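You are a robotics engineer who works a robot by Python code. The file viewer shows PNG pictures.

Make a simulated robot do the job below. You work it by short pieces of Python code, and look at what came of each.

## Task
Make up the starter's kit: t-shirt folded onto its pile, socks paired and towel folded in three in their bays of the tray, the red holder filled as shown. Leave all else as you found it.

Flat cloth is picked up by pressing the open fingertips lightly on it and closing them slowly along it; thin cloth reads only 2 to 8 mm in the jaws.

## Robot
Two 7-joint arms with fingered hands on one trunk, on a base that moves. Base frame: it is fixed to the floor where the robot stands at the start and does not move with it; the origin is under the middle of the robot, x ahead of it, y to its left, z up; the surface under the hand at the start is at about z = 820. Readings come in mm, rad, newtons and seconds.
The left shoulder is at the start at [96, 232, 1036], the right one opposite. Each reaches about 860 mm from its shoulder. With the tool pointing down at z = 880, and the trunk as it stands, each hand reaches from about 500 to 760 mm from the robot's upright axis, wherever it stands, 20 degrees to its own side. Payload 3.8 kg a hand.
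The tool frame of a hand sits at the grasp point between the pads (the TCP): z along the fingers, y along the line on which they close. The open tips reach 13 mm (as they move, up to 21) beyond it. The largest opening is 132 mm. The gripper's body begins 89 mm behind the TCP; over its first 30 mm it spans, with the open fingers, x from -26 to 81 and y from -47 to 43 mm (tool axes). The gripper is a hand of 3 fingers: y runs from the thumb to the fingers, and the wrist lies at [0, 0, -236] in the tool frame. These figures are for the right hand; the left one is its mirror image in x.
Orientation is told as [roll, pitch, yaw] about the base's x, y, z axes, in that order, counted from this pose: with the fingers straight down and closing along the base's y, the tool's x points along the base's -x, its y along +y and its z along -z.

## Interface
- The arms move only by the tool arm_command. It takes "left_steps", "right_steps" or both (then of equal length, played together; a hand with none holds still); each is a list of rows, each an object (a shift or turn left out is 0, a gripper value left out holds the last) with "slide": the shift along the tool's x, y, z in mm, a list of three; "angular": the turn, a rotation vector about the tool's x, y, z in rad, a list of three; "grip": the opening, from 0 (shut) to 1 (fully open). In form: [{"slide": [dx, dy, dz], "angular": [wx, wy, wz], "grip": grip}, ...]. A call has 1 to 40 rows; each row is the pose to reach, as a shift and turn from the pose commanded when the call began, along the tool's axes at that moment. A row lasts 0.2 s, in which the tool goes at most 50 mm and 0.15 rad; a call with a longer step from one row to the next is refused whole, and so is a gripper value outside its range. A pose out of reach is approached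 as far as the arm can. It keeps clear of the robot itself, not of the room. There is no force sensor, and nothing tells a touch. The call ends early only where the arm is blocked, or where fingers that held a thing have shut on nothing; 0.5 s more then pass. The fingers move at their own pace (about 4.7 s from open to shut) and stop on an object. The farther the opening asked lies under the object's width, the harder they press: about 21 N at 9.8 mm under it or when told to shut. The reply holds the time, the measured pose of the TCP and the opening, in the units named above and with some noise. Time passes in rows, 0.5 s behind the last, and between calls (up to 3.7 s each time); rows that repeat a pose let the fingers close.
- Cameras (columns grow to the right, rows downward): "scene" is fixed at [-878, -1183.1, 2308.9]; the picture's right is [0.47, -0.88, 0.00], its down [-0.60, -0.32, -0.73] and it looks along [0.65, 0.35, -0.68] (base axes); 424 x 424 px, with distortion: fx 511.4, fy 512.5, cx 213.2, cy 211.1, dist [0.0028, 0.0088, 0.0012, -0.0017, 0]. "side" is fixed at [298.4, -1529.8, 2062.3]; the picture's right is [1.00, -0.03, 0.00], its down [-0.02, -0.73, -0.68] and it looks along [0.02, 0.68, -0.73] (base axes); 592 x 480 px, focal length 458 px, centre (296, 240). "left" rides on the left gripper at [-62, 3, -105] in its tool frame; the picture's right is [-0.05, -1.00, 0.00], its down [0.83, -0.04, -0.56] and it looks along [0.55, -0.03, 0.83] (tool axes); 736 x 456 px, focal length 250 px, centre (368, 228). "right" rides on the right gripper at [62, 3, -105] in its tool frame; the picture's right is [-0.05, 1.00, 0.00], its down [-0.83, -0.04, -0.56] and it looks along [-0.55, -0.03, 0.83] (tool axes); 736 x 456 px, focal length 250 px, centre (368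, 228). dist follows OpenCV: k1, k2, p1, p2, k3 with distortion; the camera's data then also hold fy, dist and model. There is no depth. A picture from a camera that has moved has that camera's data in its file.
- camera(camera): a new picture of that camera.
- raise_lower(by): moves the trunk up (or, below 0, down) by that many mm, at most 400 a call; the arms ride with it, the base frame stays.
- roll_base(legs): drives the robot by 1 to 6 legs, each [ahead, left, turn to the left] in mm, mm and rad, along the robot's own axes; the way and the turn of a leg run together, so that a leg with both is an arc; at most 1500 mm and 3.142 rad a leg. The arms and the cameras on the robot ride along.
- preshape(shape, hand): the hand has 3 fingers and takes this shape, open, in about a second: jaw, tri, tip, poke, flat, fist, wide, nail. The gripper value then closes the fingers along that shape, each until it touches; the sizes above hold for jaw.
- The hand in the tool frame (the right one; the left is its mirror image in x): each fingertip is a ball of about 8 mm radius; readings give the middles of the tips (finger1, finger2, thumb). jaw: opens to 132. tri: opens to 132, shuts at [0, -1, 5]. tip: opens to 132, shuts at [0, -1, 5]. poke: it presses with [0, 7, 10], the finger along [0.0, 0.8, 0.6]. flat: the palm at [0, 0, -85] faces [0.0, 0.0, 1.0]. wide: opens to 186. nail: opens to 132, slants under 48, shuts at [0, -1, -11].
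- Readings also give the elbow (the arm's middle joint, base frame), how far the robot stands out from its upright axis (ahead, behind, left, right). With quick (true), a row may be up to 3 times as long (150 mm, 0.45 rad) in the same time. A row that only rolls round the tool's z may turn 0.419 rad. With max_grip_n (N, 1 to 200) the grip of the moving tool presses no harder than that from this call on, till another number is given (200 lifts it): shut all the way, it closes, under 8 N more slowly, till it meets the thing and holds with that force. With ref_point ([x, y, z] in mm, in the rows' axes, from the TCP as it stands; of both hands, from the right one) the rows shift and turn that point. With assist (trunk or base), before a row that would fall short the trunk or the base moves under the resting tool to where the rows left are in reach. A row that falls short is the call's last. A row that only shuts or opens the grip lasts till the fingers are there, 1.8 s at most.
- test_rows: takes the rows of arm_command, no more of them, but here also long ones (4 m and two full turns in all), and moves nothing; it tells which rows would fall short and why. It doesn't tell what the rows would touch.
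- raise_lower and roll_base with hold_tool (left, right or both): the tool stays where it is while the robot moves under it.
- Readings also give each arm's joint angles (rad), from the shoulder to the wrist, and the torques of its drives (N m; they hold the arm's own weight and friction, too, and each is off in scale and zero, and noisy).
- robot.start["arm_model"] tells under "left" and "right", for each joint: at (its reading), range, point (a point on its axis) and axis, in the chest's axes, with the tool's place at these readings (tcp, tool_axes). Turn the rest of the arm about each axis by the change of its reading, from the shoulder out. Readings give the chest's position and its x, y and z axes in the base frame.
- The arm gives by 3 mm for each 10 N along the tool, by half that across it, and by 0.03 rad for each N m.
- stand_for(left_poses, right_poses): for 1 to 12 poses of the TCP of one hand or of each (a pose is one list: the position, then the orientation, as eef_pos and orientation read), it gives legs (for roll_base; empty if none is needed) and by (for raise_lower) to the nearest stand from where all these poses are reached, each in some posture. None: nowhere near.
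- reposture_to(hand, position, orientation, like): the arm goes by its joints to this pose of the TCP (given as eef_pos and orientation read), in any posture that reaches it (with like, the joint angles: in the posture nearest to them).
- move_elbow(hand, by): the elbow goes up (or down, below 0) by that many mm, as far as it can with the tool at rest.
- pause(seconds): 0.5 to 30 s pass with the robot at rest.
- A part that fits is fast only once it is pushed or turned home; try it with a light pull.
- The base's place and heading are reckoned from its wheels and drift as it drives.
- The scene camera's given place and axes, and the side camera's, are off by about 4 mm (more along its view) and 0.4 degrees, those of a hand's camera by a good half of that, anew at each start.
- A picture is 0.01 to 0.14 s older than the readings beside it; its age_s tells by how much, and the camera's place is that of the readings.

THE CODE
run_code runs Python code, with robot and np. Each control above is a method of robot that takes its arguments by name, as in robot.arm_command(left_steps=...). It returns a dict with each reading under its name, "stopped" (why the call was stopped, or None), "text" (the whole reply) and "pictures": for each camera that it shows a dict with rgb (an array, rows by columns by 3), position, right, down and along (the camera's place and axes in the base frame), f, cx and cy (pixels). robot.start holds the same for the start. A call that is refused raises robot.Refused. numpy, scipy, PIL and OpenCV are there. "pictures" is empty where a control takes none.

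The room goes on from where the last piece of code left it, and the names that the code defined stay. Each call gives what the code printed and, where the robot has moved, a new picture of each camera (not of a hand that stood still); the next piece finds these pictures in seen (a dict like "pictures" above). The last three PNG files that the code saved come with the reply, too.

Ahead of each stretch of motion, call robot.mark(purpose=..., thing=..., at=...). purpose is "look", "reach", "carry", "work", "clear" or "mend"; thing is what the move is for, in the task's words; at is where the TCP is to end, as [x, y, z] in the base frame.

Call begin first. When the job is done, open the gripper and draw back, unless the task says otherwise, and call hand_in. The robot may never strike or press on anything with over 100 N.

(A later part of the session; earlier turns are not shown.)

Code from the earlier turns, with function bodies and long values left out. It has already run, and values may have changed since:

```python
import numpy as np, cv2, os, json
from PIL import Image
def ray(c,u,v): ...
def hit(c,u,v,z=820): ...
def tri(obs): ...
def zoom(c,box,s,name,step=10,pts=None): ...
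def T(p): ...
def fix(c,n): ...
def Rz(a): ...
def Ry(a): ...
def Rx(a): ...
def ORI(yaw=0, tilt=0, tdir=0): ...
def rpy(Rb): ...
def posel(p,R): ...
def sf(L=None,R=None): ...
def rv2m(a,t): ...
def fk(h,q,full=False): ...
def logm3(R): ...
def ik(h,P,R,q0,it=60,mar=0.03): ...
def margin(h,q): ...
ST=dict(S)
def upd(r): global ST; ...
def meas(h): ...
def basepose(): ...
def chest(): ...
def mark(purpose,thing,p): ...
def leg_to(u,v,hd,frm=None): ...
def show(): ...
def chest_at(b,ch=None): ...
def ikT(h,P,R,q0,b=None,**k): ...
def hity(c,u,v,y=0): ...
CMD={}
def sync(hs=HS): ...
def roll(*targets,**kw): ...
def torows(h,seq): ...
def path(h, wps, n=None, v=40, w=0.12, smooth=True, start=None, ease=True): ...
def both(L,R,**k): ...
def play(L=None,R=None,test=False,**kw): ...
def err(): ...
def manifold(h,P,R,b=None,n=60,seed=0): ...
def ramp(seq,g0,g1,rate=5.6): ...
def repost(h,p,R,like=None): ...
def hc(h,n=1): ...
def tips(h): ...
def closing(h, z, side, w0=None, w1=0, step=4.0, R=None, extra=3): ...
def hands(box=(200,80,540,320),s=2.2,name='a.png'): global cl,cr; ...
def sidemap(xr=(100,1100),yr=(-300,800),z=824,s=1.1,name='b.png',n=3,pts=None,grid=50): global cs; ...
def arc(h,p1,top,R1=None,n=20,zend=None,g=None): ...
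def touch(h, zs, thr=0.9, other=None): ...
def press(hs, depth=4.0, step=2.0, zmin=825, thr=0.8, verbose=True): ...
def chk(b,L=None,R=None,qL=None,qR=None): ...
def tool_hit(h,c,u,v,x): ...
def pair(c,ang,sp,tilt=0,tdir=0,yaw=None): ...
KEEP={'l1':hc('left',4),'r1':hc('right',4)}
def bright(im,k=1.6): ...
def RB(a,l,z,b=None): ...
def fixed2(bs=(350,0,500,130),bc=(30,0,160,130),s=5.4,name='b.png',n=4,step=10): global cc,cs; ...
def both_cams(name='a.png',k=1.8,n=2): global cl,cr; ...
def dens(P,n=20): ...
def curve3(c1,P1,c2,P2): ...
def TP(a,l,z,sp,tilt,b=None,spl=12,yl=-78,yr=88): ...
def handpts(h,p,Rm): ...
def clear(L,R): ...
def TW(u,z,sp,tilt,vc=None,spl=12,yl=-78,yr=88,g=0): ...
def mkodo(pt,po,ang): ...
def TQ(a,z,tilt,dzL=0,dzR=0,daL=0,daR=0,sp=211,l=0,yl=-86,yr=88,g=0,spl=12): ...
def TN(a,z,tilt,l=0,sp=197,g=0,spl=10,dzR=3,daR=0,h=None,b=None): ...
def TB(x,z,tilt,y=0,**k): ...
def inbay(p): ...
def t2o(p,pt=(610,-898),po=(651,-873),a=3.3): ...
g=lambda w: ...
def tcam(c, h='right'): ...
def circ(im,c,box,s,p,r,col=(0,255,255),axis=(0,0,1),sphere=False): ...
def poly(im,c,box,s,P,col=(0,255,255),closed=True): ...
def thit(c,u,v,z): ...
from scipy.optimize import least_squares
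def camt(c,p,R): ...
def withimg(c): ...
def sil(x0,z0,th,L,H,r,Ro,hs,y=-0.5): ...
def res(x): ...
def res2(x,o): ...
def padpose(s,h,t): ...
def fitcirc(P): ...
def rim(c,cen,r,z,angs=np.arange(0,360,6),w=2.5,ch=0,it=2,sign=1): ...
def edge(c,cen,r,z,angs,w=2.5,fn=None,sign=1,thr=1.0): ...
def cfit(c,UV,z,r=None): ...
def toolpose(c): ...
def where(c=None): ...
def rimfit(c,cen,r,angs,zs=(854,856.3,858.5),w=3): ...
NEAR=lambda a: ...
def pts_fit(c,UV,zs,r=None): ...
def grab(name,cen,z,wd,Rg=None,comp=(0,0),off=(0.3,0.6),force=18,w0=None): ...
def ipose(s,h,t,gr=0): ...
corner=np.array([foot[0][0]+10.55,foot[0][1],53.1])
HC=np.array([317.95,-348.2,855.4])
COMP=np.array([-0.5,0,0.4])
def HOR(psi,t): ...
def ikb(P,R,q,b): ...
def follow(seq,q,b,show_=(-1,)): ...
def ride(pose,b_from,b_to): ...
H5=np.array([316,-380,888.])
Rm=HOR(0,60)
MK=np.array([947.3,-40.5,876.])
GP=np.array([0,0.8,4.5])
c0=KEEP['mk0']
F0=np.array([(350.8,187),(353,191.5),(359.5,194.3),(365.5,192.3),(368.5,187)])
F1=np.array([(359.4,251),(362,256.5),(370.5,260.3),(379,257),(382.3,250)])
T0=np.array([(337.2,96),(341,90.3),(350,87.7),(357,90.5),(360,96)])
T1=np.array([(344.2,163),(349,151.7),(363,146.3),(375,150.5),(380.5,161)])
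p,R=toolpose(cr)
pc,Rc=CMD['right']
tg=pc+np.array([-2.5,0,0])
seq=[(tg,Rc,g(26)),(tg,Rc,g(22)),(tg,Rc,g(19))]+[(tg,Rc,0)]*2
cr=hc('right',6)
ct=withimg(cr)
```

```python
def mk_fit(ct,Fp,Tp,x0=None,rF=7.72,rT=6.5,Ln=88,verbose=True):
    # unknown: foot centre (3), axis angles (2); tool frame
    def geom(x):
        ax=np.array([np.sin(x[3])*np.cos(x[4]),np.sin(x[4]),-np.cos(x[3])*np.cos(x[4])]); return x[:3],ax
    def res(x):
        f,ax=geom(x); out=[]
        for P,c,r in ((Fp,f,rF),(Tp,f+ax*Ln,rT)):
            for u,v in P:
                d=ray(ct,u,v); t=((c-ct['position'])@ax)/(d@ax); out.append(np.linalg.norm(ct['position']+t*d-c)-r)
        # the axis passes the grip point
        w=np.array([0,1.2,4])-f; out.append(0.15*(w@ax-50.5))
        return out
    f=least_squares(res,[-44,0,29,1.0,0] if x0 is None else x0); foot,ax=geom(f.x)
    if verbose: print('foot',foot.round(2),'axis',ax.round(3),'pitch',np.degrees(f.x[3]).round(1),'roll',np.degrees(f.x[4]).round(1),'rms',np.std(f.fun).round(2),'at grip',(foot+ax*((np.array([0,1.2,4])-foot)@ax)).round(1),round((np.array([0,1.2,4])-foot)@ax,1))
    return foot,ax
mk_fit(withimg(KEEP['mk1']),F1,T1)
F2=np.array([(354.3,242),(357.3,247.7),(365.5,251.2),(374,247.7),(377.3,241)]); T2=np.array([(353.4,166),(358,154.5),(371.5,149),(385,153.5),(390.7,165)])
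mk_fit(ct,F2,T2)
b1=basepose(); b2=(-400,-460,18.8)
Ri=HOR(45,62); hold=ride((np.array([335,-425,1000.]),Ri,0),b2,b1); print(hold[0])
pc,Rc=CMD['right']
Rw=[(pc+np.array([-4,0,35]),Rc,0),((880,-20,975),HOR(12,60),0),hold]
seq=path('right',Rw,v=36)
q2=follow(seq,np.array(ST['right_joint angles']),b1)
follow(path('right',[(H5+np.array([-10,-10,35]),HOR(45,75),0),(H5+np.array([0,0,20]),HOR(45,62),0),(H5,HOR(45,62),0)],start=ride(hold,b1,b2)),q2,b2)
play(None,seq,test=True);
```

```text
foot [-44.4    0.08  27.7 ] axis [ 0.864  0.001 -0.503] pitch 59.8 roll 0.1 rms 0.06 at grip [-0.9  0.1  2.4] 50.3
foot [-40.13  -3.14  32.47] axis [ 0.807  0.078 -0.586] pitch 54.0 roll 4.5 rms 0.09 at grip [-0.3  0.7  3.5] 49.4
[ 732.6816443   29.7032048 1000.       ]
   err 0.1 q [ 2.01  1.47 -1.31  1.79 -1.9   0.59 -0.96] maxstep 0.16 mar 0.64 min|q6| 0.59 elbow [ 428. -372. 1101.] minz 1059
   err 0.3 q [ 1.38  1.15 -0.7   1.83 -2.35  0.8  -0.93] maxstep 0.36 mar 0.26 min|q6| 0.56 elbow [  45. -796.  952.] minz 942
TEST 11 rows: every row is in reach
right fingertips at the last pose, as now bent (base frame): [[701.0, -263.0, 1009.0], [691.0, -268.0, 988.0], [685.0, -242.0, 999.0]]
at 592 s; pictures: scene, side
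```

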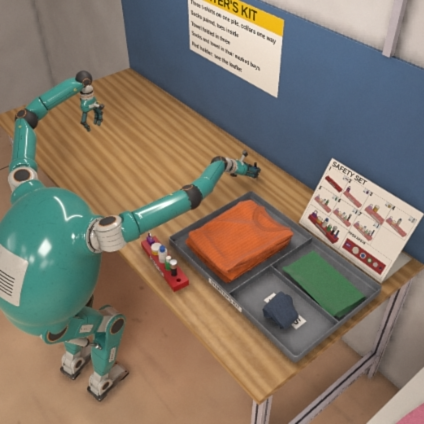

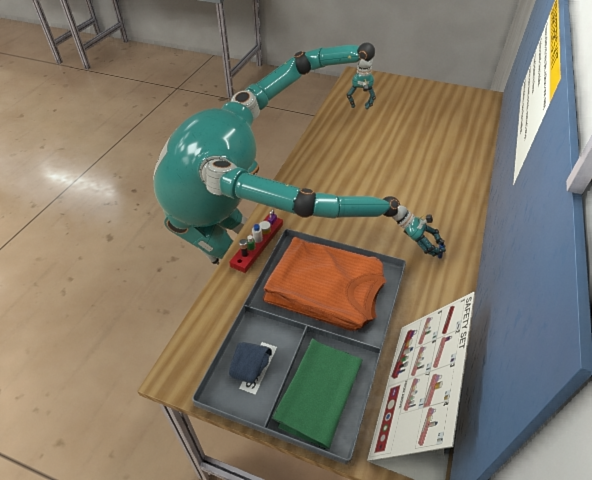

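```python
Ri=HOR(45,56); hold=ride((np.array([335,-425,1000.]),Ri,0),b2,b1)
Rw=[(pc+np.array([-4,0,35]),Rc,0),((880,-20,975),HOR(12,58),0),hold]
seq=path('right',Rw,v=36)
mark('carry','marker',(312,-384,885))
play(None,seq); show(); print(T(ST['right_elbow']))
cr=hc('right',6); ct=withimg(cr); KEEP['mk3']=cr; print(ST['right_fingertips'])
zoom(ct,(300,120,440,290),7,'a.png',10);
```

```text
t 594.9 base [-2.3 -4.8 18.8] stopped None
  left [ 431.5  523.3 1000.3] z [ 0. -0. -1.] y [0.91 0.41 0.  ] w 41.4 q [ 2.22  1.35 -1.25  1.25 -1.39  1.91 -2.6 ]
  right [ 733.    29.3 1000.2] z [ 0.59  0.59 -0.55] y [ 0.7  -0.71  0.  ] w 13.7 q [ 2.24  1.45 -1.54  1.73 -1.72  0.63 -1.05]
[ 428.12841245 -358.77523946 1129.1       ]
[[12.3, 13.2, 3.9], [-12.6, 14.2, 3.5], [0.3, -12.0, 3.4]]
at 595 s; pictures: scene, right, side, a.png
```

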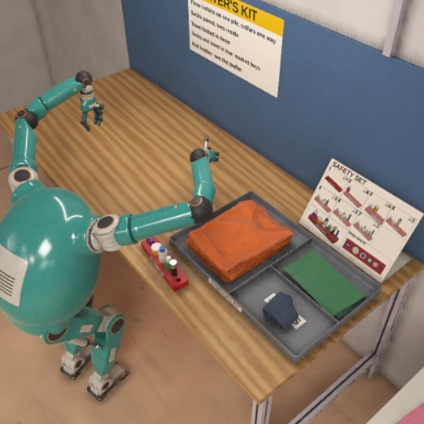

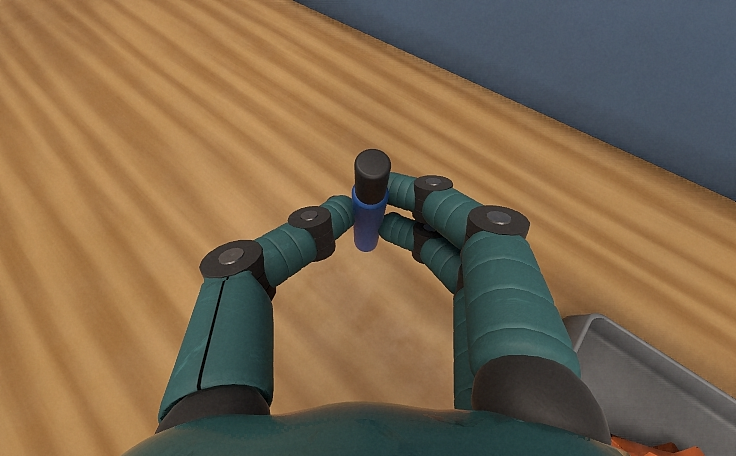

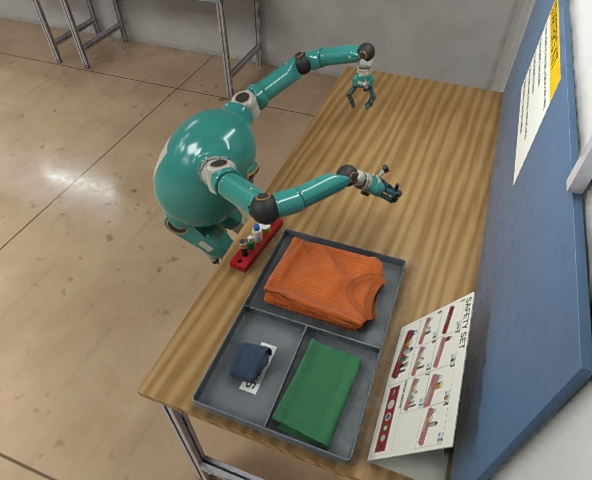

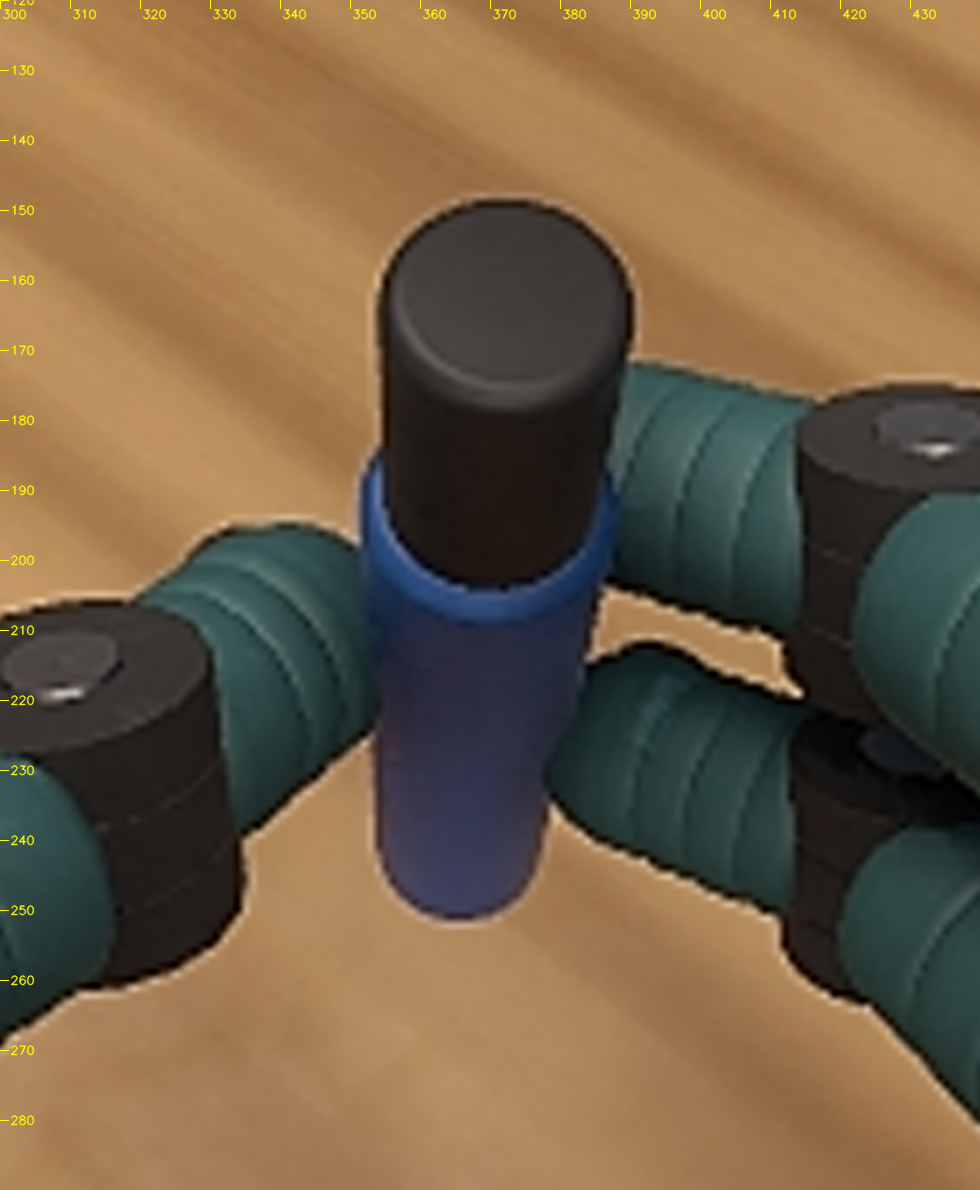

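```python
roll(b2); sync(); show(); print(T(ST['right_elbow']))
cr=hc('right',8); ct=withimg(cr); KEEP['mk4']=cr
zoom(cr,(0,0,736,456),2.2,'a.png',50);
```

```text
t 598.7 base [-407.5 -467.1   19.3] stopped None
  left [  21.3   67.2 1000.8] z [ 0.  0. -1.] y [0.91 0.42 0.  ] w 41.4 q [ 2.22  1.35 -1.25  1.25 -1.39  1.91 -2.6 ]
  right [ 326.6 -424.5 1000.1] z [ 0.59  0.59 -0.56] y [ 0.71 -0.7   0.  ] w 13.7 q [ 2.24  1.45 -1.54  1.73 -1.72  0.63 -1.05]
[  24.57774784 -814.36965459 1129.        ]
at 599 s; pictures: scene, right, left, side, a.png
```

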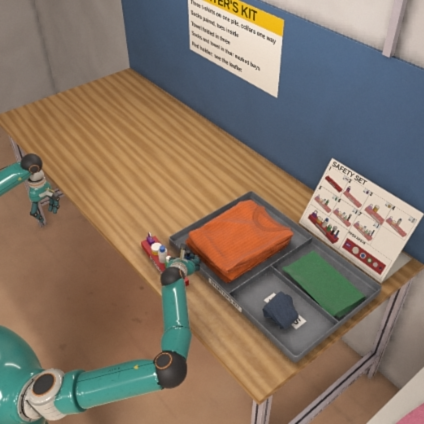

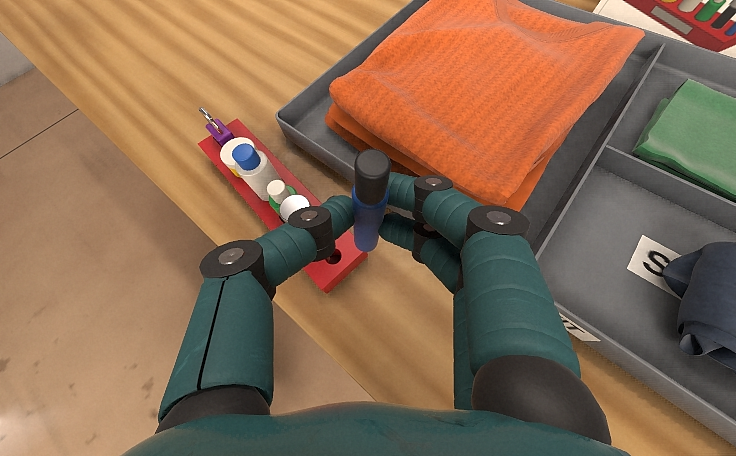

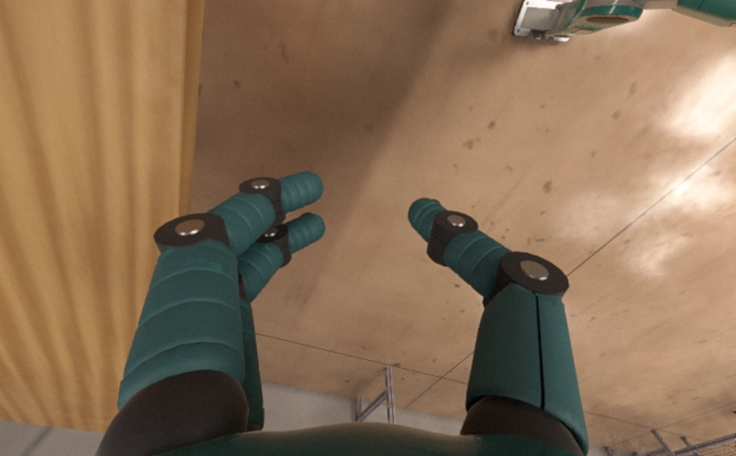

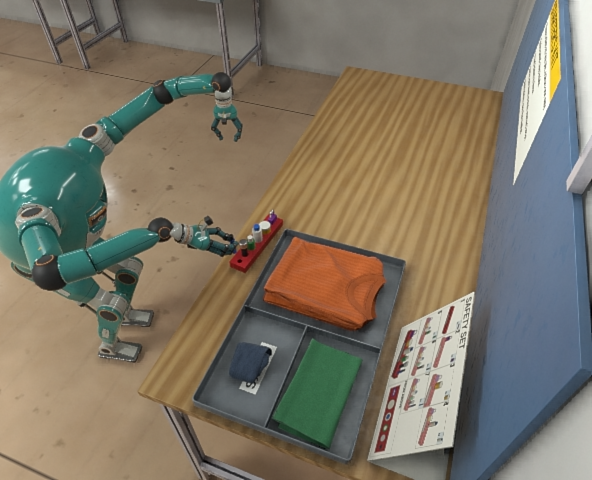

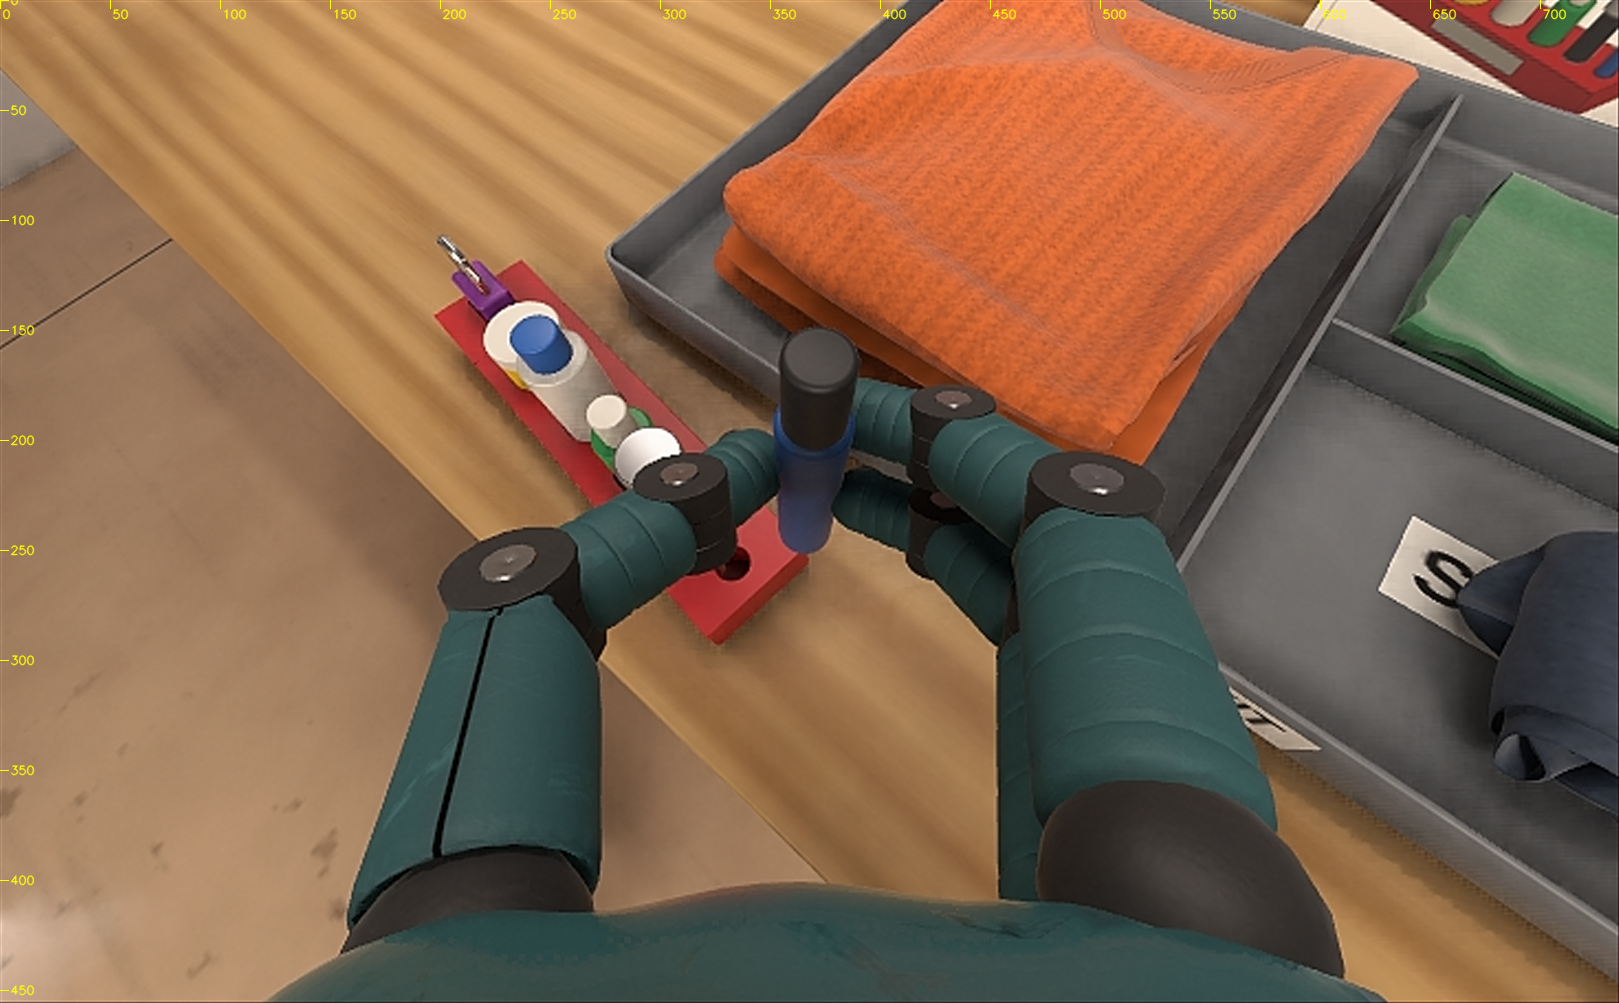

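```python
cr=hc('right',8); ct=withimg(cr)
for z in (852,855.4,859):
    C=np.array([hit(cr,u,v,z) for u,v in [(326.3,292.5),(367.3,254.5),(237,118.3),(197.5,143.3)]])
    print(z,np.round(C[:,:2],1).tolist(),[round(np.linalg.norm(C[i]-C[(i+1)%4]),1) for i in range(4)],hit(cr,333.3,256.5,z).round(1))
# length measured before
print(np.linalg.norm(hit(KEEP['hr0'],145,173.5,855.4)-hit(KEEP['hr0'],235.3,174,855.4)), hit(KEEP['hr0'],145,173.5,855.4),hit(KEEP['hr0'],235.3,174,855.4),hit(KEEP['pad8'],318.7,244.7,857),)
zoom(cr,(300,130,410,305),8,'a.png',10);
```

```text
852 [[281.7, -398.8], [339.0, -401.7], [357.9, -130.3], [295.6, -126.7]] [np.float64(57.4), np.float64(272.0), np.float64(62.4), np.float64(272.5)] [ 312.5 -376.5  852. ]
855.4 [[281.8, -399.6], [338.4, -402.5], [357.0, -134.7], [295.5, -131.1]] [np.float64(56.6), np.float64(268.4), np.float64(61.6), np.float64(268.9)] [ 312.3 -377.6  855.4]
859 [[281.9, -400.5], [337.7, -403.3], [356.1, -139.3], [295.4, -135.8]] [np.float64(55.8), np.float64(264.6), np.float64(60.7), np.float64(265.1)] [ 312.  -378.8  859. ]
62.208822356210796 [ 282.45531207 -396.71737926  855.4       ] [ 344.51720223 -400.99047739  855.4       ] [ 361.71046393 -131.92813405  857.        ]
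at 599 s; pictures: a.png
```

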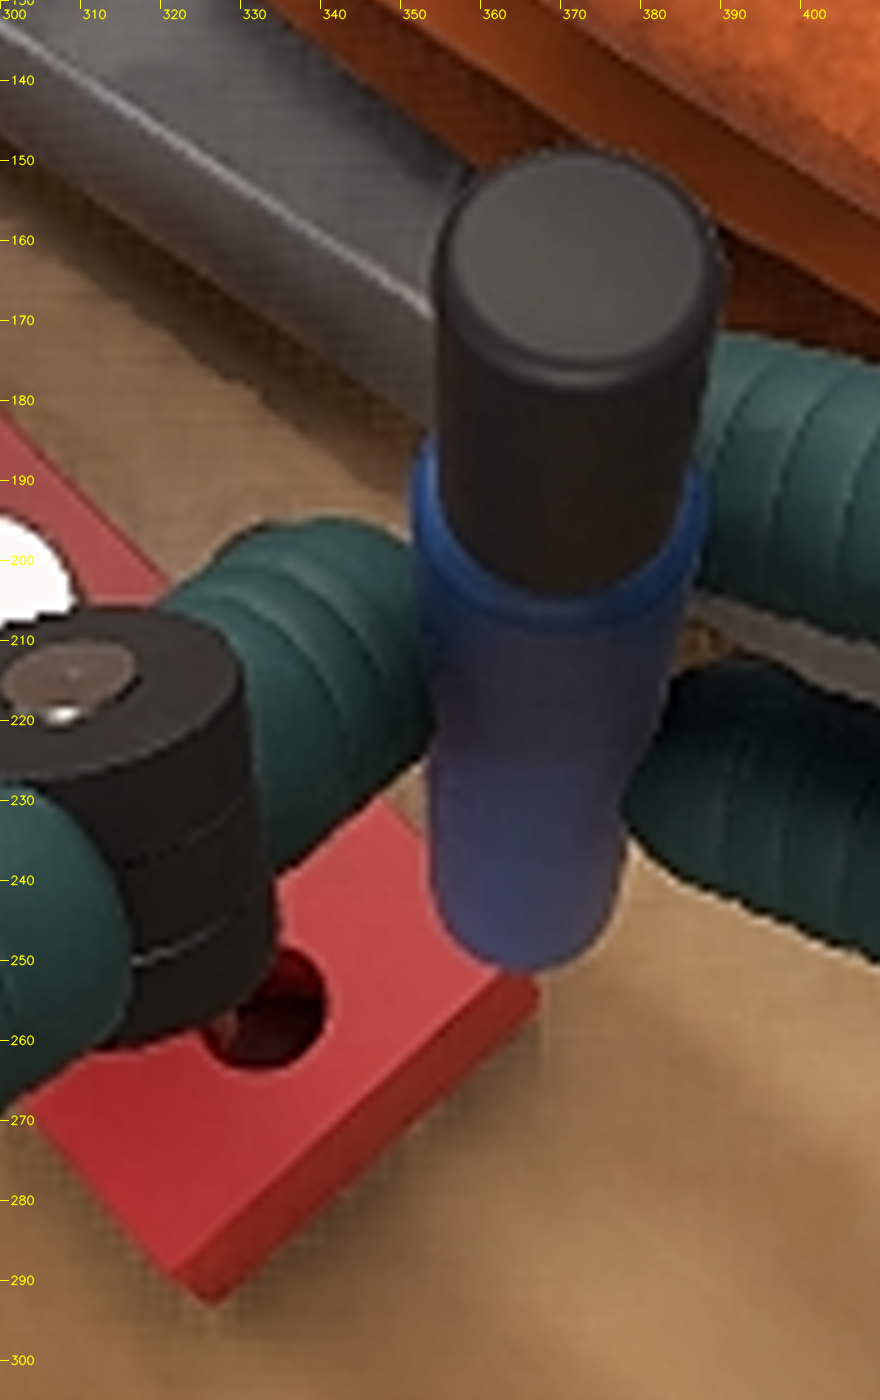

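```python
for z in (852,854,856):
    C=np.array([hit(cr,u,v,z) for u,v in [(321,288.8),(237,118.3),(197.5,143.3)]]); print(z,np.linalg.norm(C[0]-C[2]).round(1),np.linalg.norm(C[1]-C[2]).round(1),cfit(cr,np.array([(325.3,259),(329,262.8),(333,263.8),(338.5,261.5),(341,255.5),(339,250.5),(335.5,248.5)]),z))
F4=np.array([(354,242),(357.2,247.8),(365.5,251.4),(374,247.8),(377.3,241)]); T4=np.array([(353.5,165),(358,154),(371.5,148.4),(385,153),(390.6,164.5)])
foot,ax=mk_fit(ct,F4,T4)
def setmk(foot,ax,psi):
    global MI,RW,corner
    ez=-ax; n=np.array([0,0,-1.]); n=n-ez*(n@ez); n/=np.linalg.norm(n)
    MI=np.array([n,np.cross(ez,n),ez]).T
    nw=-np.array([np.cos(np.radians(psi)),np.sin(np.radians(psi)),0]); dz=np.array([0,0,-1.])
    RW=np.array([nw,np.cross(dz,nw),dz]).T; corner=foot+7.72*n
def mpose(s,h,t,gr=0):
    Rr=RW@Ry(-t)@MI.T; return (HC+COMP+RW[:,0]*s+np.array([0,0,h])-Rr@corner,Rr,gr)
def mwhere(c=None):
    p,R=meas('right') if c is None else toolpose(c); d=(p+R@corner-HC)@RW; a=RW.T@R@MI[:,2]
    return np.round([d[0],d[1],-d[2],np.degrees(np.arctan2(-a[0],a[2])),np.degrees(np.arctan2(a[1],a[2]))],2)
setmk(foot,ax,47); HC=np.array([311.9,-376.8,854.5]); COMP=np.zeros(3)
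print(mwhere(),mwhere(cr),meas('right')[0]-toolpose(cr)[0])
end=mpose(6,8,13); print(end[0],np.round(end[1],2))
seq=path('right',[(end[0]+np.array([0,-12,40]),mpose(6,8,8)[1],0),(end[0]+np.array([0,-1,8]),end[1],0)],v=25)+[end]
full=seq+[mpose(*a) for a in [(7,-2,13),(7.7,-3,6),(7.7,-6,0),(7.7,-24,0)]]
r=play(None,full,test=True)
follow(full,np.array(ST['right_joint angles']),basepose());
```

```text
852 265.8 62.4 (array([ 312.76, -375.79]), 8.64, 0.1)
854 263.8 61.9 (array([ 312.59, -376.46]), 8.57, 0.1)
856 261.7 61.4 (array([ 312.43, -377.14]), 8.51, 0.1)
foot [-40.21  -3.22  32.37] axis [ 0.809  0.079 -0.582] pitch 54.3 roll 4.5 rms 0.12 at grip [-0.2  0.7  3.6] 49.4
[ 27.85 -39.59  93.94   2.12   4.36] [ 26.67 -38.14  94.96   2.21   4.29] [ 0.34916758 -1.82334623 -1.02143959]
[ 302.62928649 -385.73549112  913.91328617] [[ 0.19  0.75  0.63]
 [ 0.35 -0.65  0.68]
 [ 0.92  0.09 -0.38]]
TEST 11 rows: every row is in reach
right fingertips at the last pose, as now bent (base frame): [[155.0, -473.0, 891.0], [144.0, -482.0, 871.0], [137.0, -456.0, 879.0]]
   err 0.1 q [ 1.6   1.21 -0.94  1.76 -2.13  0.8  -1.07] maxstep 0.19 mar 0.44 min|q6| 0.56 elbow [  54. -790.  999.] minz 967
at 599 s; pictures: scene, side
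```

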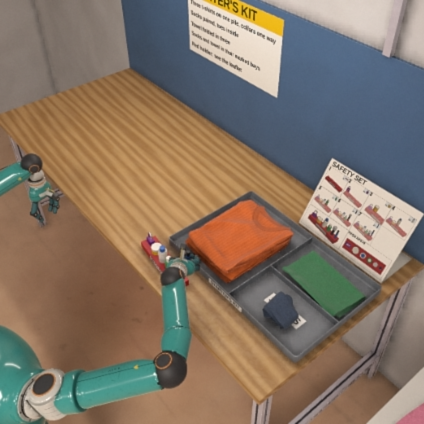

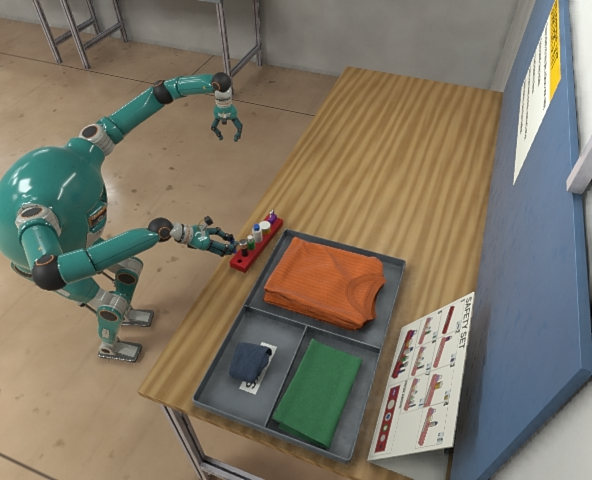

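```python
HC=np.array([312.8,-375.6,851.8]); COMP=meas('right')[0]-toolpose(cr)[0]
end=mpose(6,9,13)
seq=path('right',[(end[0]+np.array([0,-12,40]),mpose(6,8,8)[1],0),(end[0]+np.array([0,-1,8]),end[1],0)],v=25)+[end]
play(None,seq); show(); print(T(ST['right_elbow']))
cr=hc('right',8); ct=withimg(cr); KEEP['mk5']=cr; print(mwhere(cr),meas('right')[0]-toolpose(cr)[0],meas('right')[0]-end[0])
zoom(cr,(290,130,450,320),7,'a.png',10);
```

```text
t 601.0 base [-407.7 -467.3   19.3] stopped None
  left [  21.3   67.2 1000.6] z [ 0. -0. -1.] y [0.91 0.42 0.  ] w 41.4 q [ 2.22  1.35 -1.25  1.25 -1.39  1.9  -2.6 ]
  right [ 304.2 -385.   911.4] z [ 0.63  0.68 -0.38] y [ 0.75 -0.65  0.09] w 13.7 q [ 1.85  1.39 -1.4   1.89 -2.61  0.46 -0.45]
[  39.60076989 -814.27580034 1061.8       ]
[ 4.96  0.72  9.11 13.06  0.07] [ 0.46681779 -1.68511669 -0.91648473] [0.30455107 1.31506143 0.20815342]
at 601 s; pictures: scene, right, side, a.png
```

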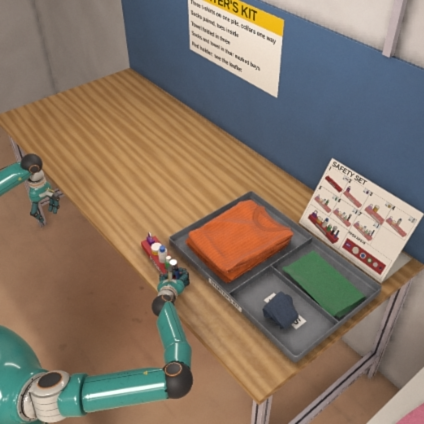

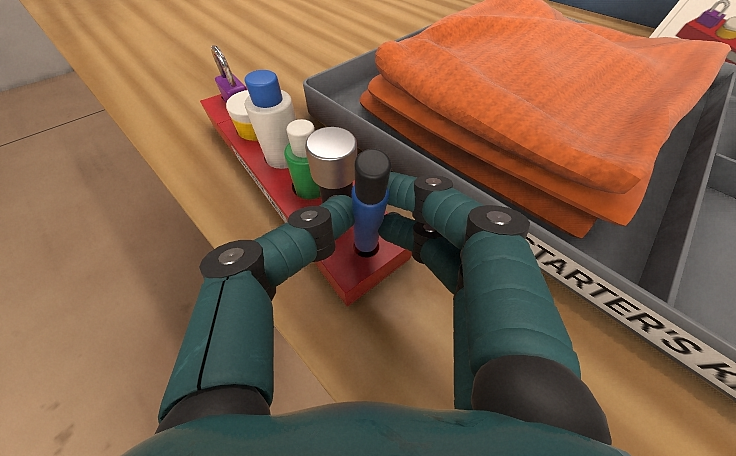

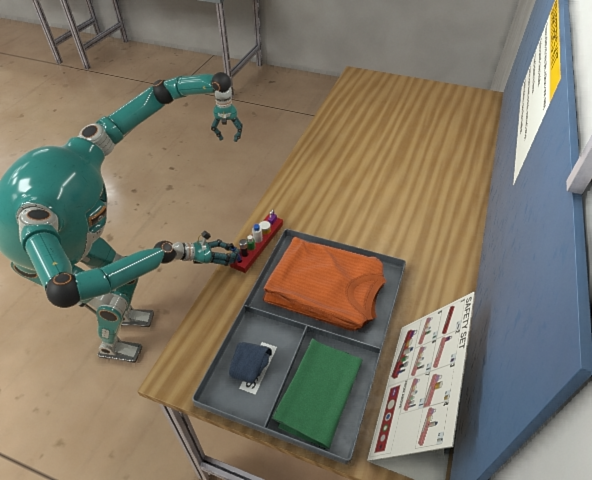

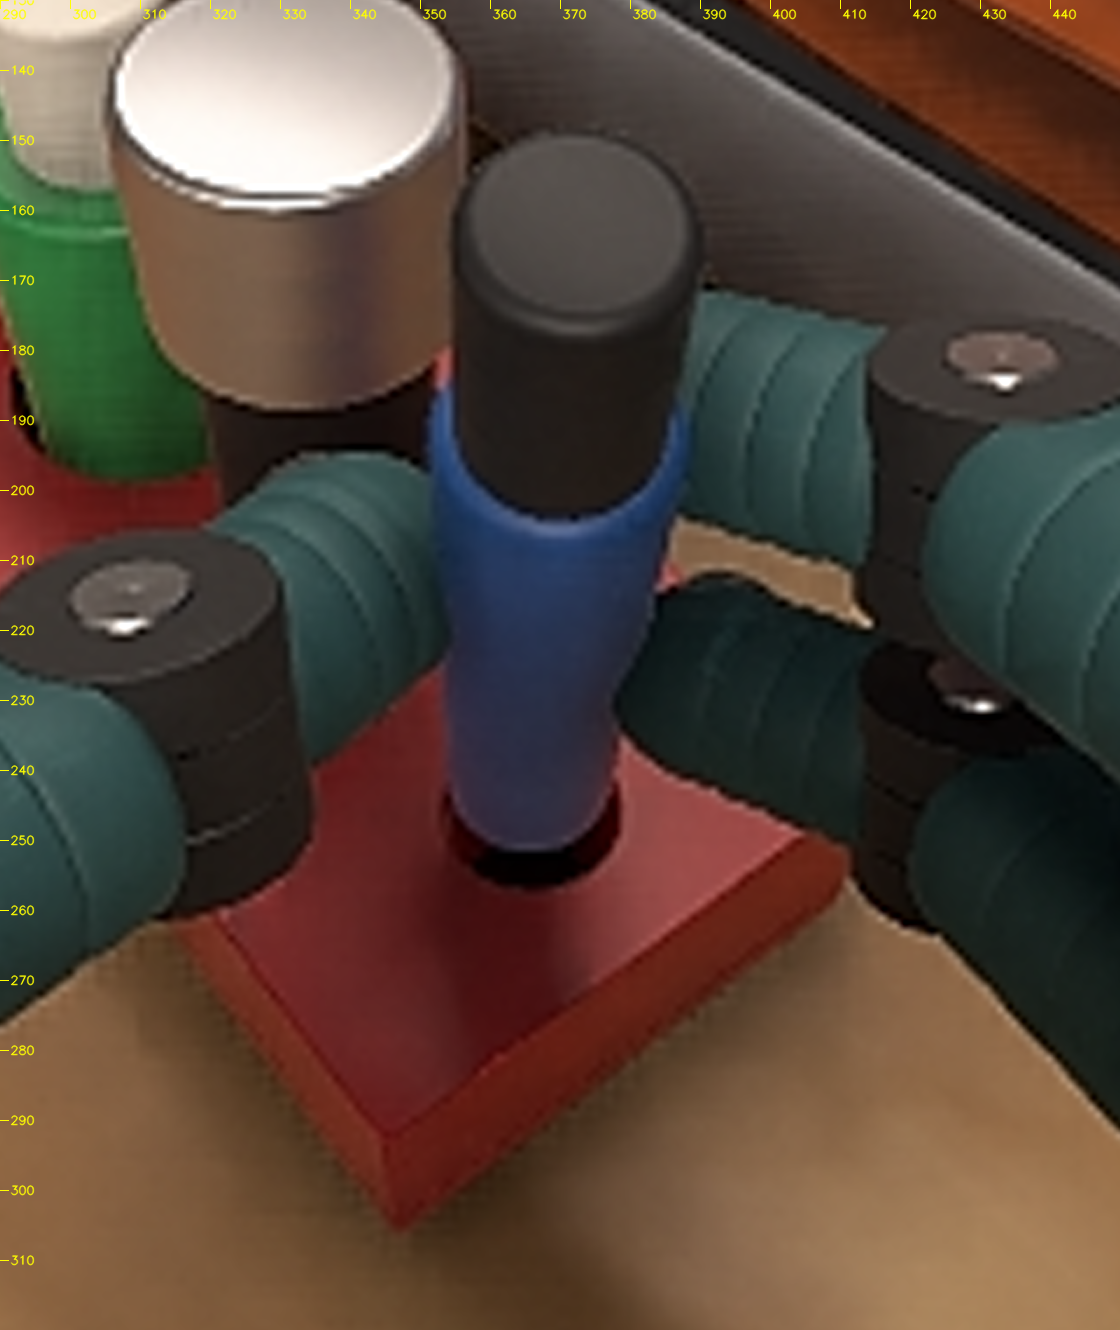

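```python
cr=hc('right',8); ct=withimg(cr); KEEP['mk5']=cr
UV=edge(cr,HC[:2],8.8,852,np.arange(227-85,227+86,5),w=2.5,fn=lambda x:x[...,0],thr=0.5)
print(len(UV),'tri corner',tri([(cr,344.7,292),(KEEP['mk4'],321,288.8)]))
for z in (848,850,852,854,856):
    c,r_,e=cfit(cr,UV,z); c2=cfit(cr,UV,z,8.8)[0]; k=hit(cr,344.7,292,z); e2=hit(cr,405,249,z); s2=hit(cr,321,260,z)
    d=(e2-k)[:2]; d/=np.linalg.norm(d); n=np.array([-d[1],d[0]])
    print(z,c,r_,e,c2,'hole-corner',np.round([(c2-k[:2])@d,(c2-k[:2])@n],1))
h=KEEP['hr0']; k=hit(h,145,173.5,855.4)[:2]; d=hit(h,235.3,174,855.4)[:2]-k; d/=np.linalg.norm(d); c=rim(h,(315,-380.4),8.8,855.4)[0]; print('ref',(c-k)@d,(c-k)@np.array([-d[1],d[0]]))
box=(340,225,395,270); im=zoom(cr,box,20,None,5)
for u,v in UV: cv2.circle(im,(int((u-340)*20),int((v-225)*20)),2,(255,255,0),-1)
Image.fromarray(np.clip(im*1.5,0,255).astype(np.uint8)).save('a.png')
```

```text
20 tri corner (array([ 280.74873263, -393.4676779 ,  862.67697378]), array([1.5, 1.5]))
848 [ 314.65 -373.75] 7.14 0.41 [ 316.46 -371.95] hole-corner [31.8 17.9]
850 [ 313.88 -374.52] 7.06 0.41 [ 315.78 -372.64] hole-corner [31.5 17.8]
852 [ 313.11 -375.29] 6.97 0.4 [ 315.11 -373.33] hole-corner [31.2 17.7]
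854 [ 312.34 -376.05] 6.88 0.4 [ 314.43 -374.02] hole-corner [30.9 17.5]
856 [ 311.57 -376.82] 6.8 0.39 [ 313.75 -374.71] hole-corner [30.6 17.4]
ref 31.078338332563767 18.30310973219554
at 601 s; pictures: a.png
```

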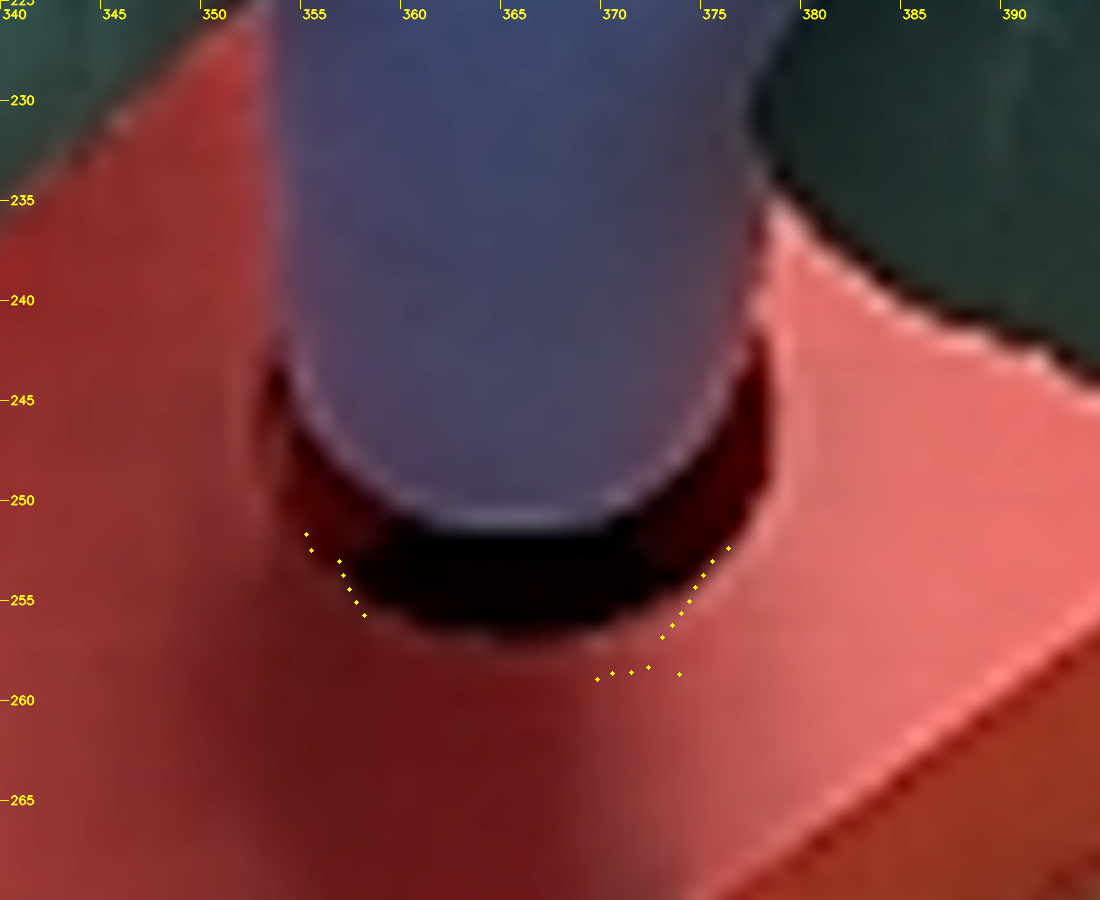

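```python
UV=edge(cr,(315.1,-373.3),8.8,852,np.arange(227-88,227+89,5),w=2.0,fn=lambda x:x[...,0],thr=0.5)
for z in (850,853,856,859,862):
    c,r_,e=cfit(cr,UV,z); c2=cfit(cr,UV,z,8.8)[0]; k=hit(cr,344.7,292,z); e2=hit(cr,405,249,z)
    d=(e2-k)[:2]; d/=np.linalg.norm(d); n=np.array([-d[1],d[0]])
    far=hit(cr,200.3,100.3,z)
    print(z,c,r_,e,c2,'hole-corner',np.round([(c2-k[:2])@d,(c2-k[:2])@n],1),'len',np.linalg.norm(far-k).round(1),'mk4 hole',cfit(KEEP['mk4'],np.array([(325.3,259),(329,262.8),(333,263.8),(338.5,261.5),(341,255.5),(339,250.5),(335.5,248.5)]),z)[0])
zoom(cr,(185,30,385,230),6,'a.png',10)
box=(310,225,420,310); im=zoom(cr,box,11,None,5)
for u,v in UV: cv2.circle(im,(int((u-310)*11),int((v-225)*11)),1,(255,255,0),-1)
Image.fromarray(np.clip(im*1.5,0,255).astype(np.uint8)).save('b.png')
```

```text
850 [ 316.63 -371.29] 9.29 0.27 [ 316.28 -371.77] hole-corner [31.9 18.7] len 274.0 mk4 hole [ 312.92 -375.11]
853 [ 315.42 -372.51] 9.11 0.27 [ 315.2  -372.82] hole-corner [31.4 18.5] len 268.8 mk4 hole [ 312.67 -376.13]
856 [ 314.21 -373.72] 8.94 0.26 [ 314.12 -373.86] hole-corner [30.9 18.3] len 263.6 mk4 hole [ 312.43 -377.14]
859 [ 313.   -374.94] 8.76 0.25 [ 313.03 -374.89] hole-corner [30.4 18.1] len 258.4 mk4 hole [ 312.18 -378.15]
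862 [ 311.79 -376.15] 8.58 0.25 [ 311.93 -375.93] hole-corner [29.9 17.9] len 253.3 mk4 hole [ 311.93 -379.17]
at 601 s; pictures: a.png, b.png
```

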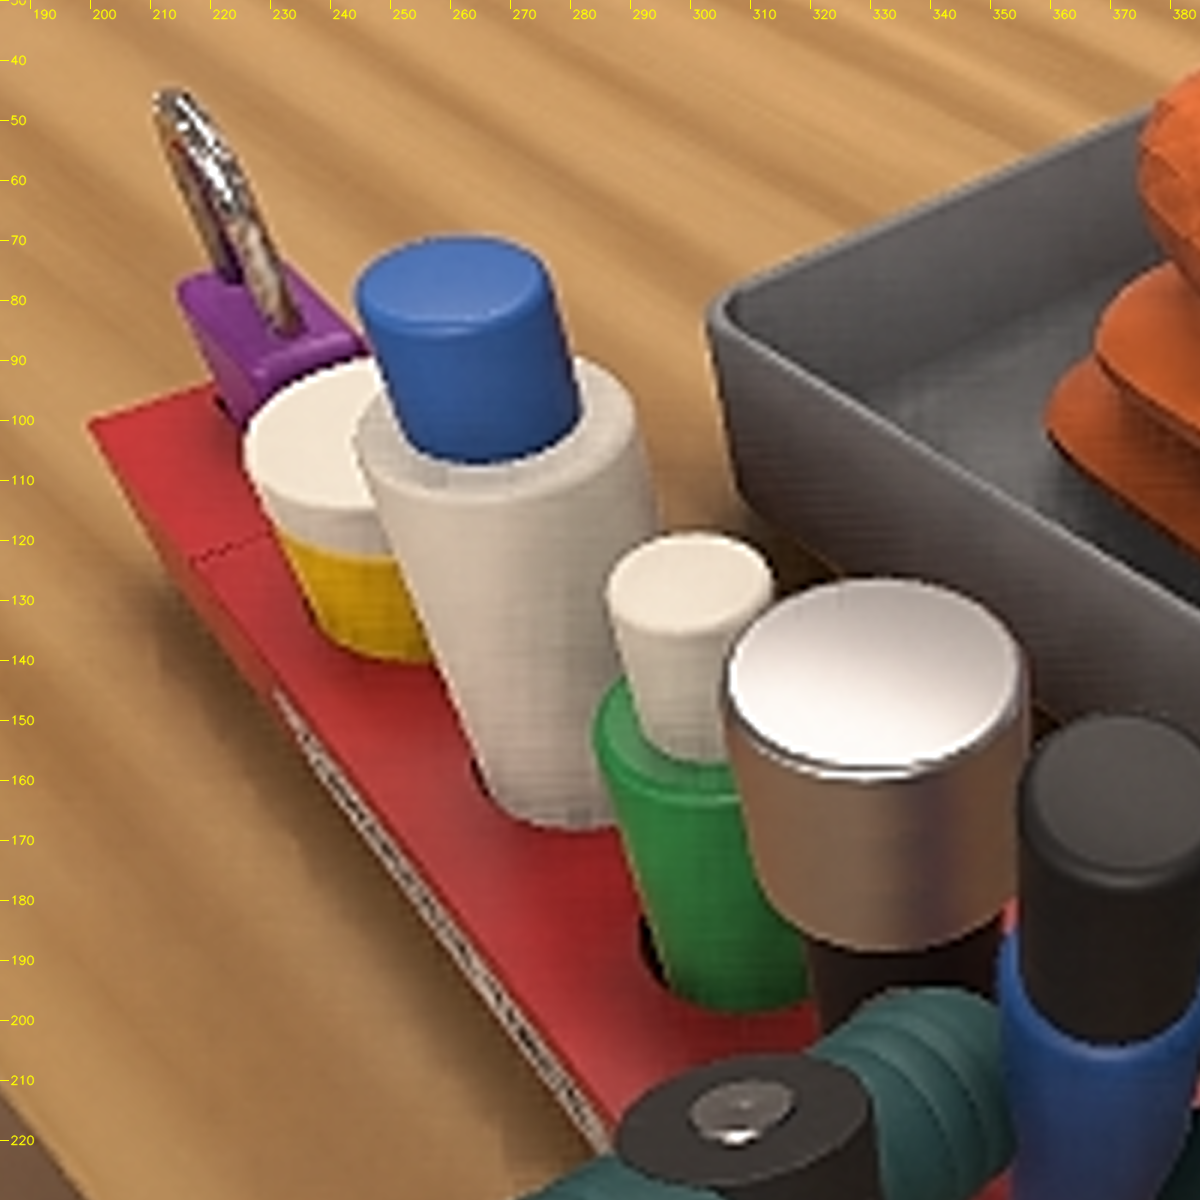

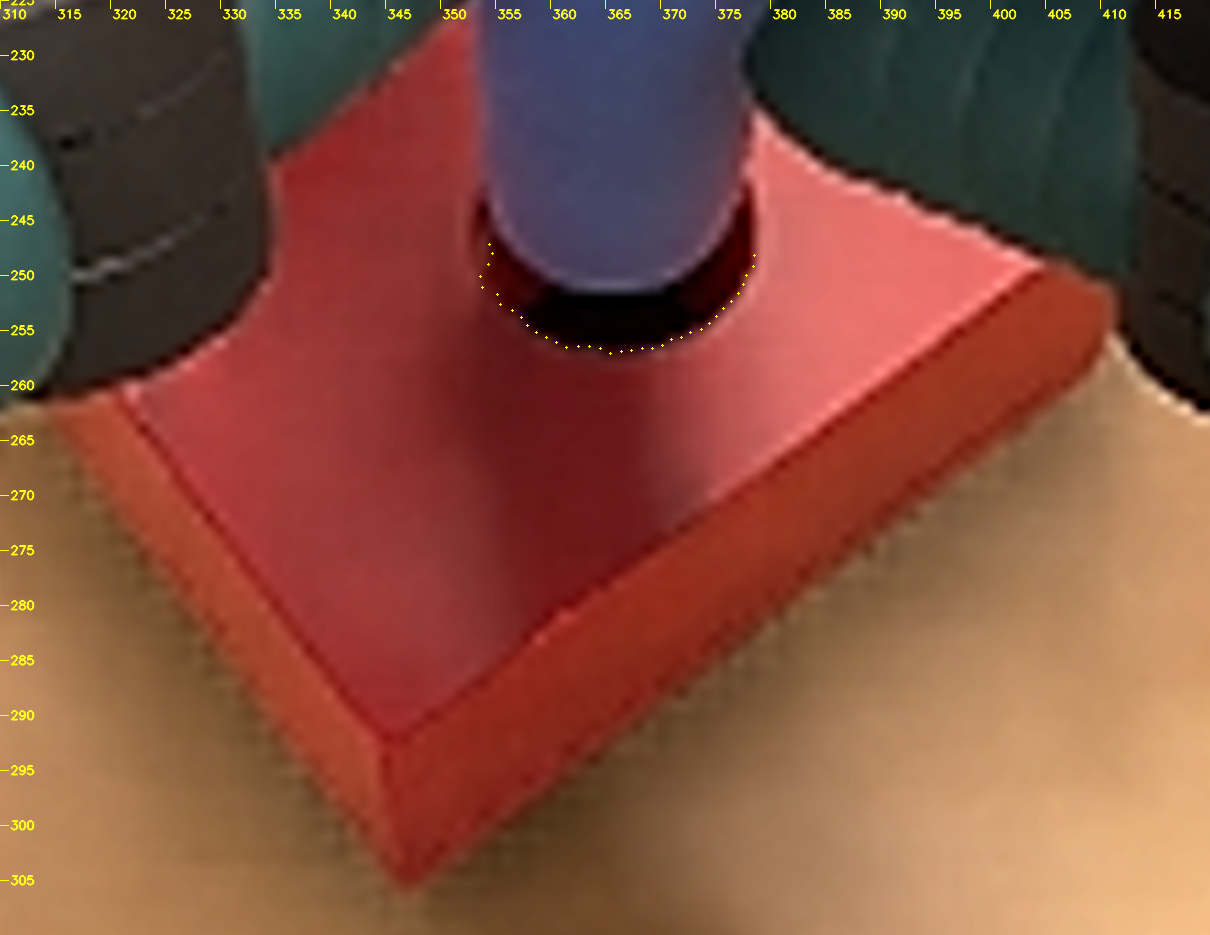

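```python
UVh=np.array([(352.8,245),(353.8,250.5),(358,255),(365.7,257),(373,255),(377.3,251),(378.8,246)])
c=cfit(cr,UVh,855,8.8)[0]; print(c); HC=np.r_[c,855.]
COMP=meas('right')[0]-toolpose(cr)[0]-0.75*(meas('right')[0]-CMD['right'][0])
print(mwhere(cr),COMP)
seq=[mpose(*a) for a in [(8.2,3.5,13.5),(7.6,1,14.5),(7.0,-1.2,15),(7.0,-2.3,15)]]
r=play(None,seq,test=True)
if 'every row' in r['text']:
    play(None,seq); show()
    cr=hc('right',8); ct=withimg(cr); KEEP['mk6']=cr; print(mwhere(cr),meas('right')[0]-CMD['right'][0])
    im=zoom(cr,(320,135,420,310),7,None,10); im2=zoom(cr,(340,220,395,270),16,None,5)
    im2=np.pad(im2,((0,im.shape[0]-im2.shape[0]),(0,0),(0,0)))
    Image.fromarray(np.clip(np.hstack([im,im2])*1.3,0,255).astype(np.uint8)).save('a.png')
```

```text
[ 314.17 -373.36]
[ 7.53  0.2   5.91 13.06  0.07] [ 0.23840448 -2.67141276 -1.0725998 ]
TEST 4 rows: every row is in reach
right fingertips at the last pose, as now bent (base frame): [[144.0, -480.0, 914.0], [138.0, -486.0, 891.0], [129.0, -461.0, 901.0]]
t 602.1 base [-407.7 -467.3   19.3] stopped None
  left [  21.2   67.3 1000.8] z [ 0. -0. -1.] y [0.91 0.42 0.  ] w 41.4 q [ 2.22  1.35 -1.25  1.25 -1.39  1.91 -2.6 ]
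  right [ 302.8 -385.3  903.2] z [ 0.64  0.69 -0.36] y [ 0.75 -0.65  0.09] w 13.7 q [ 1.73  1.38 -1.27  1.9  -2.68  0.47 -0.44]
[ 7.25  0.96 -1.9  14.86  0.03] [-0.45935953  1.70128868  0.42996055]
at 602 s; pictures: scene, right, side, a.png
```

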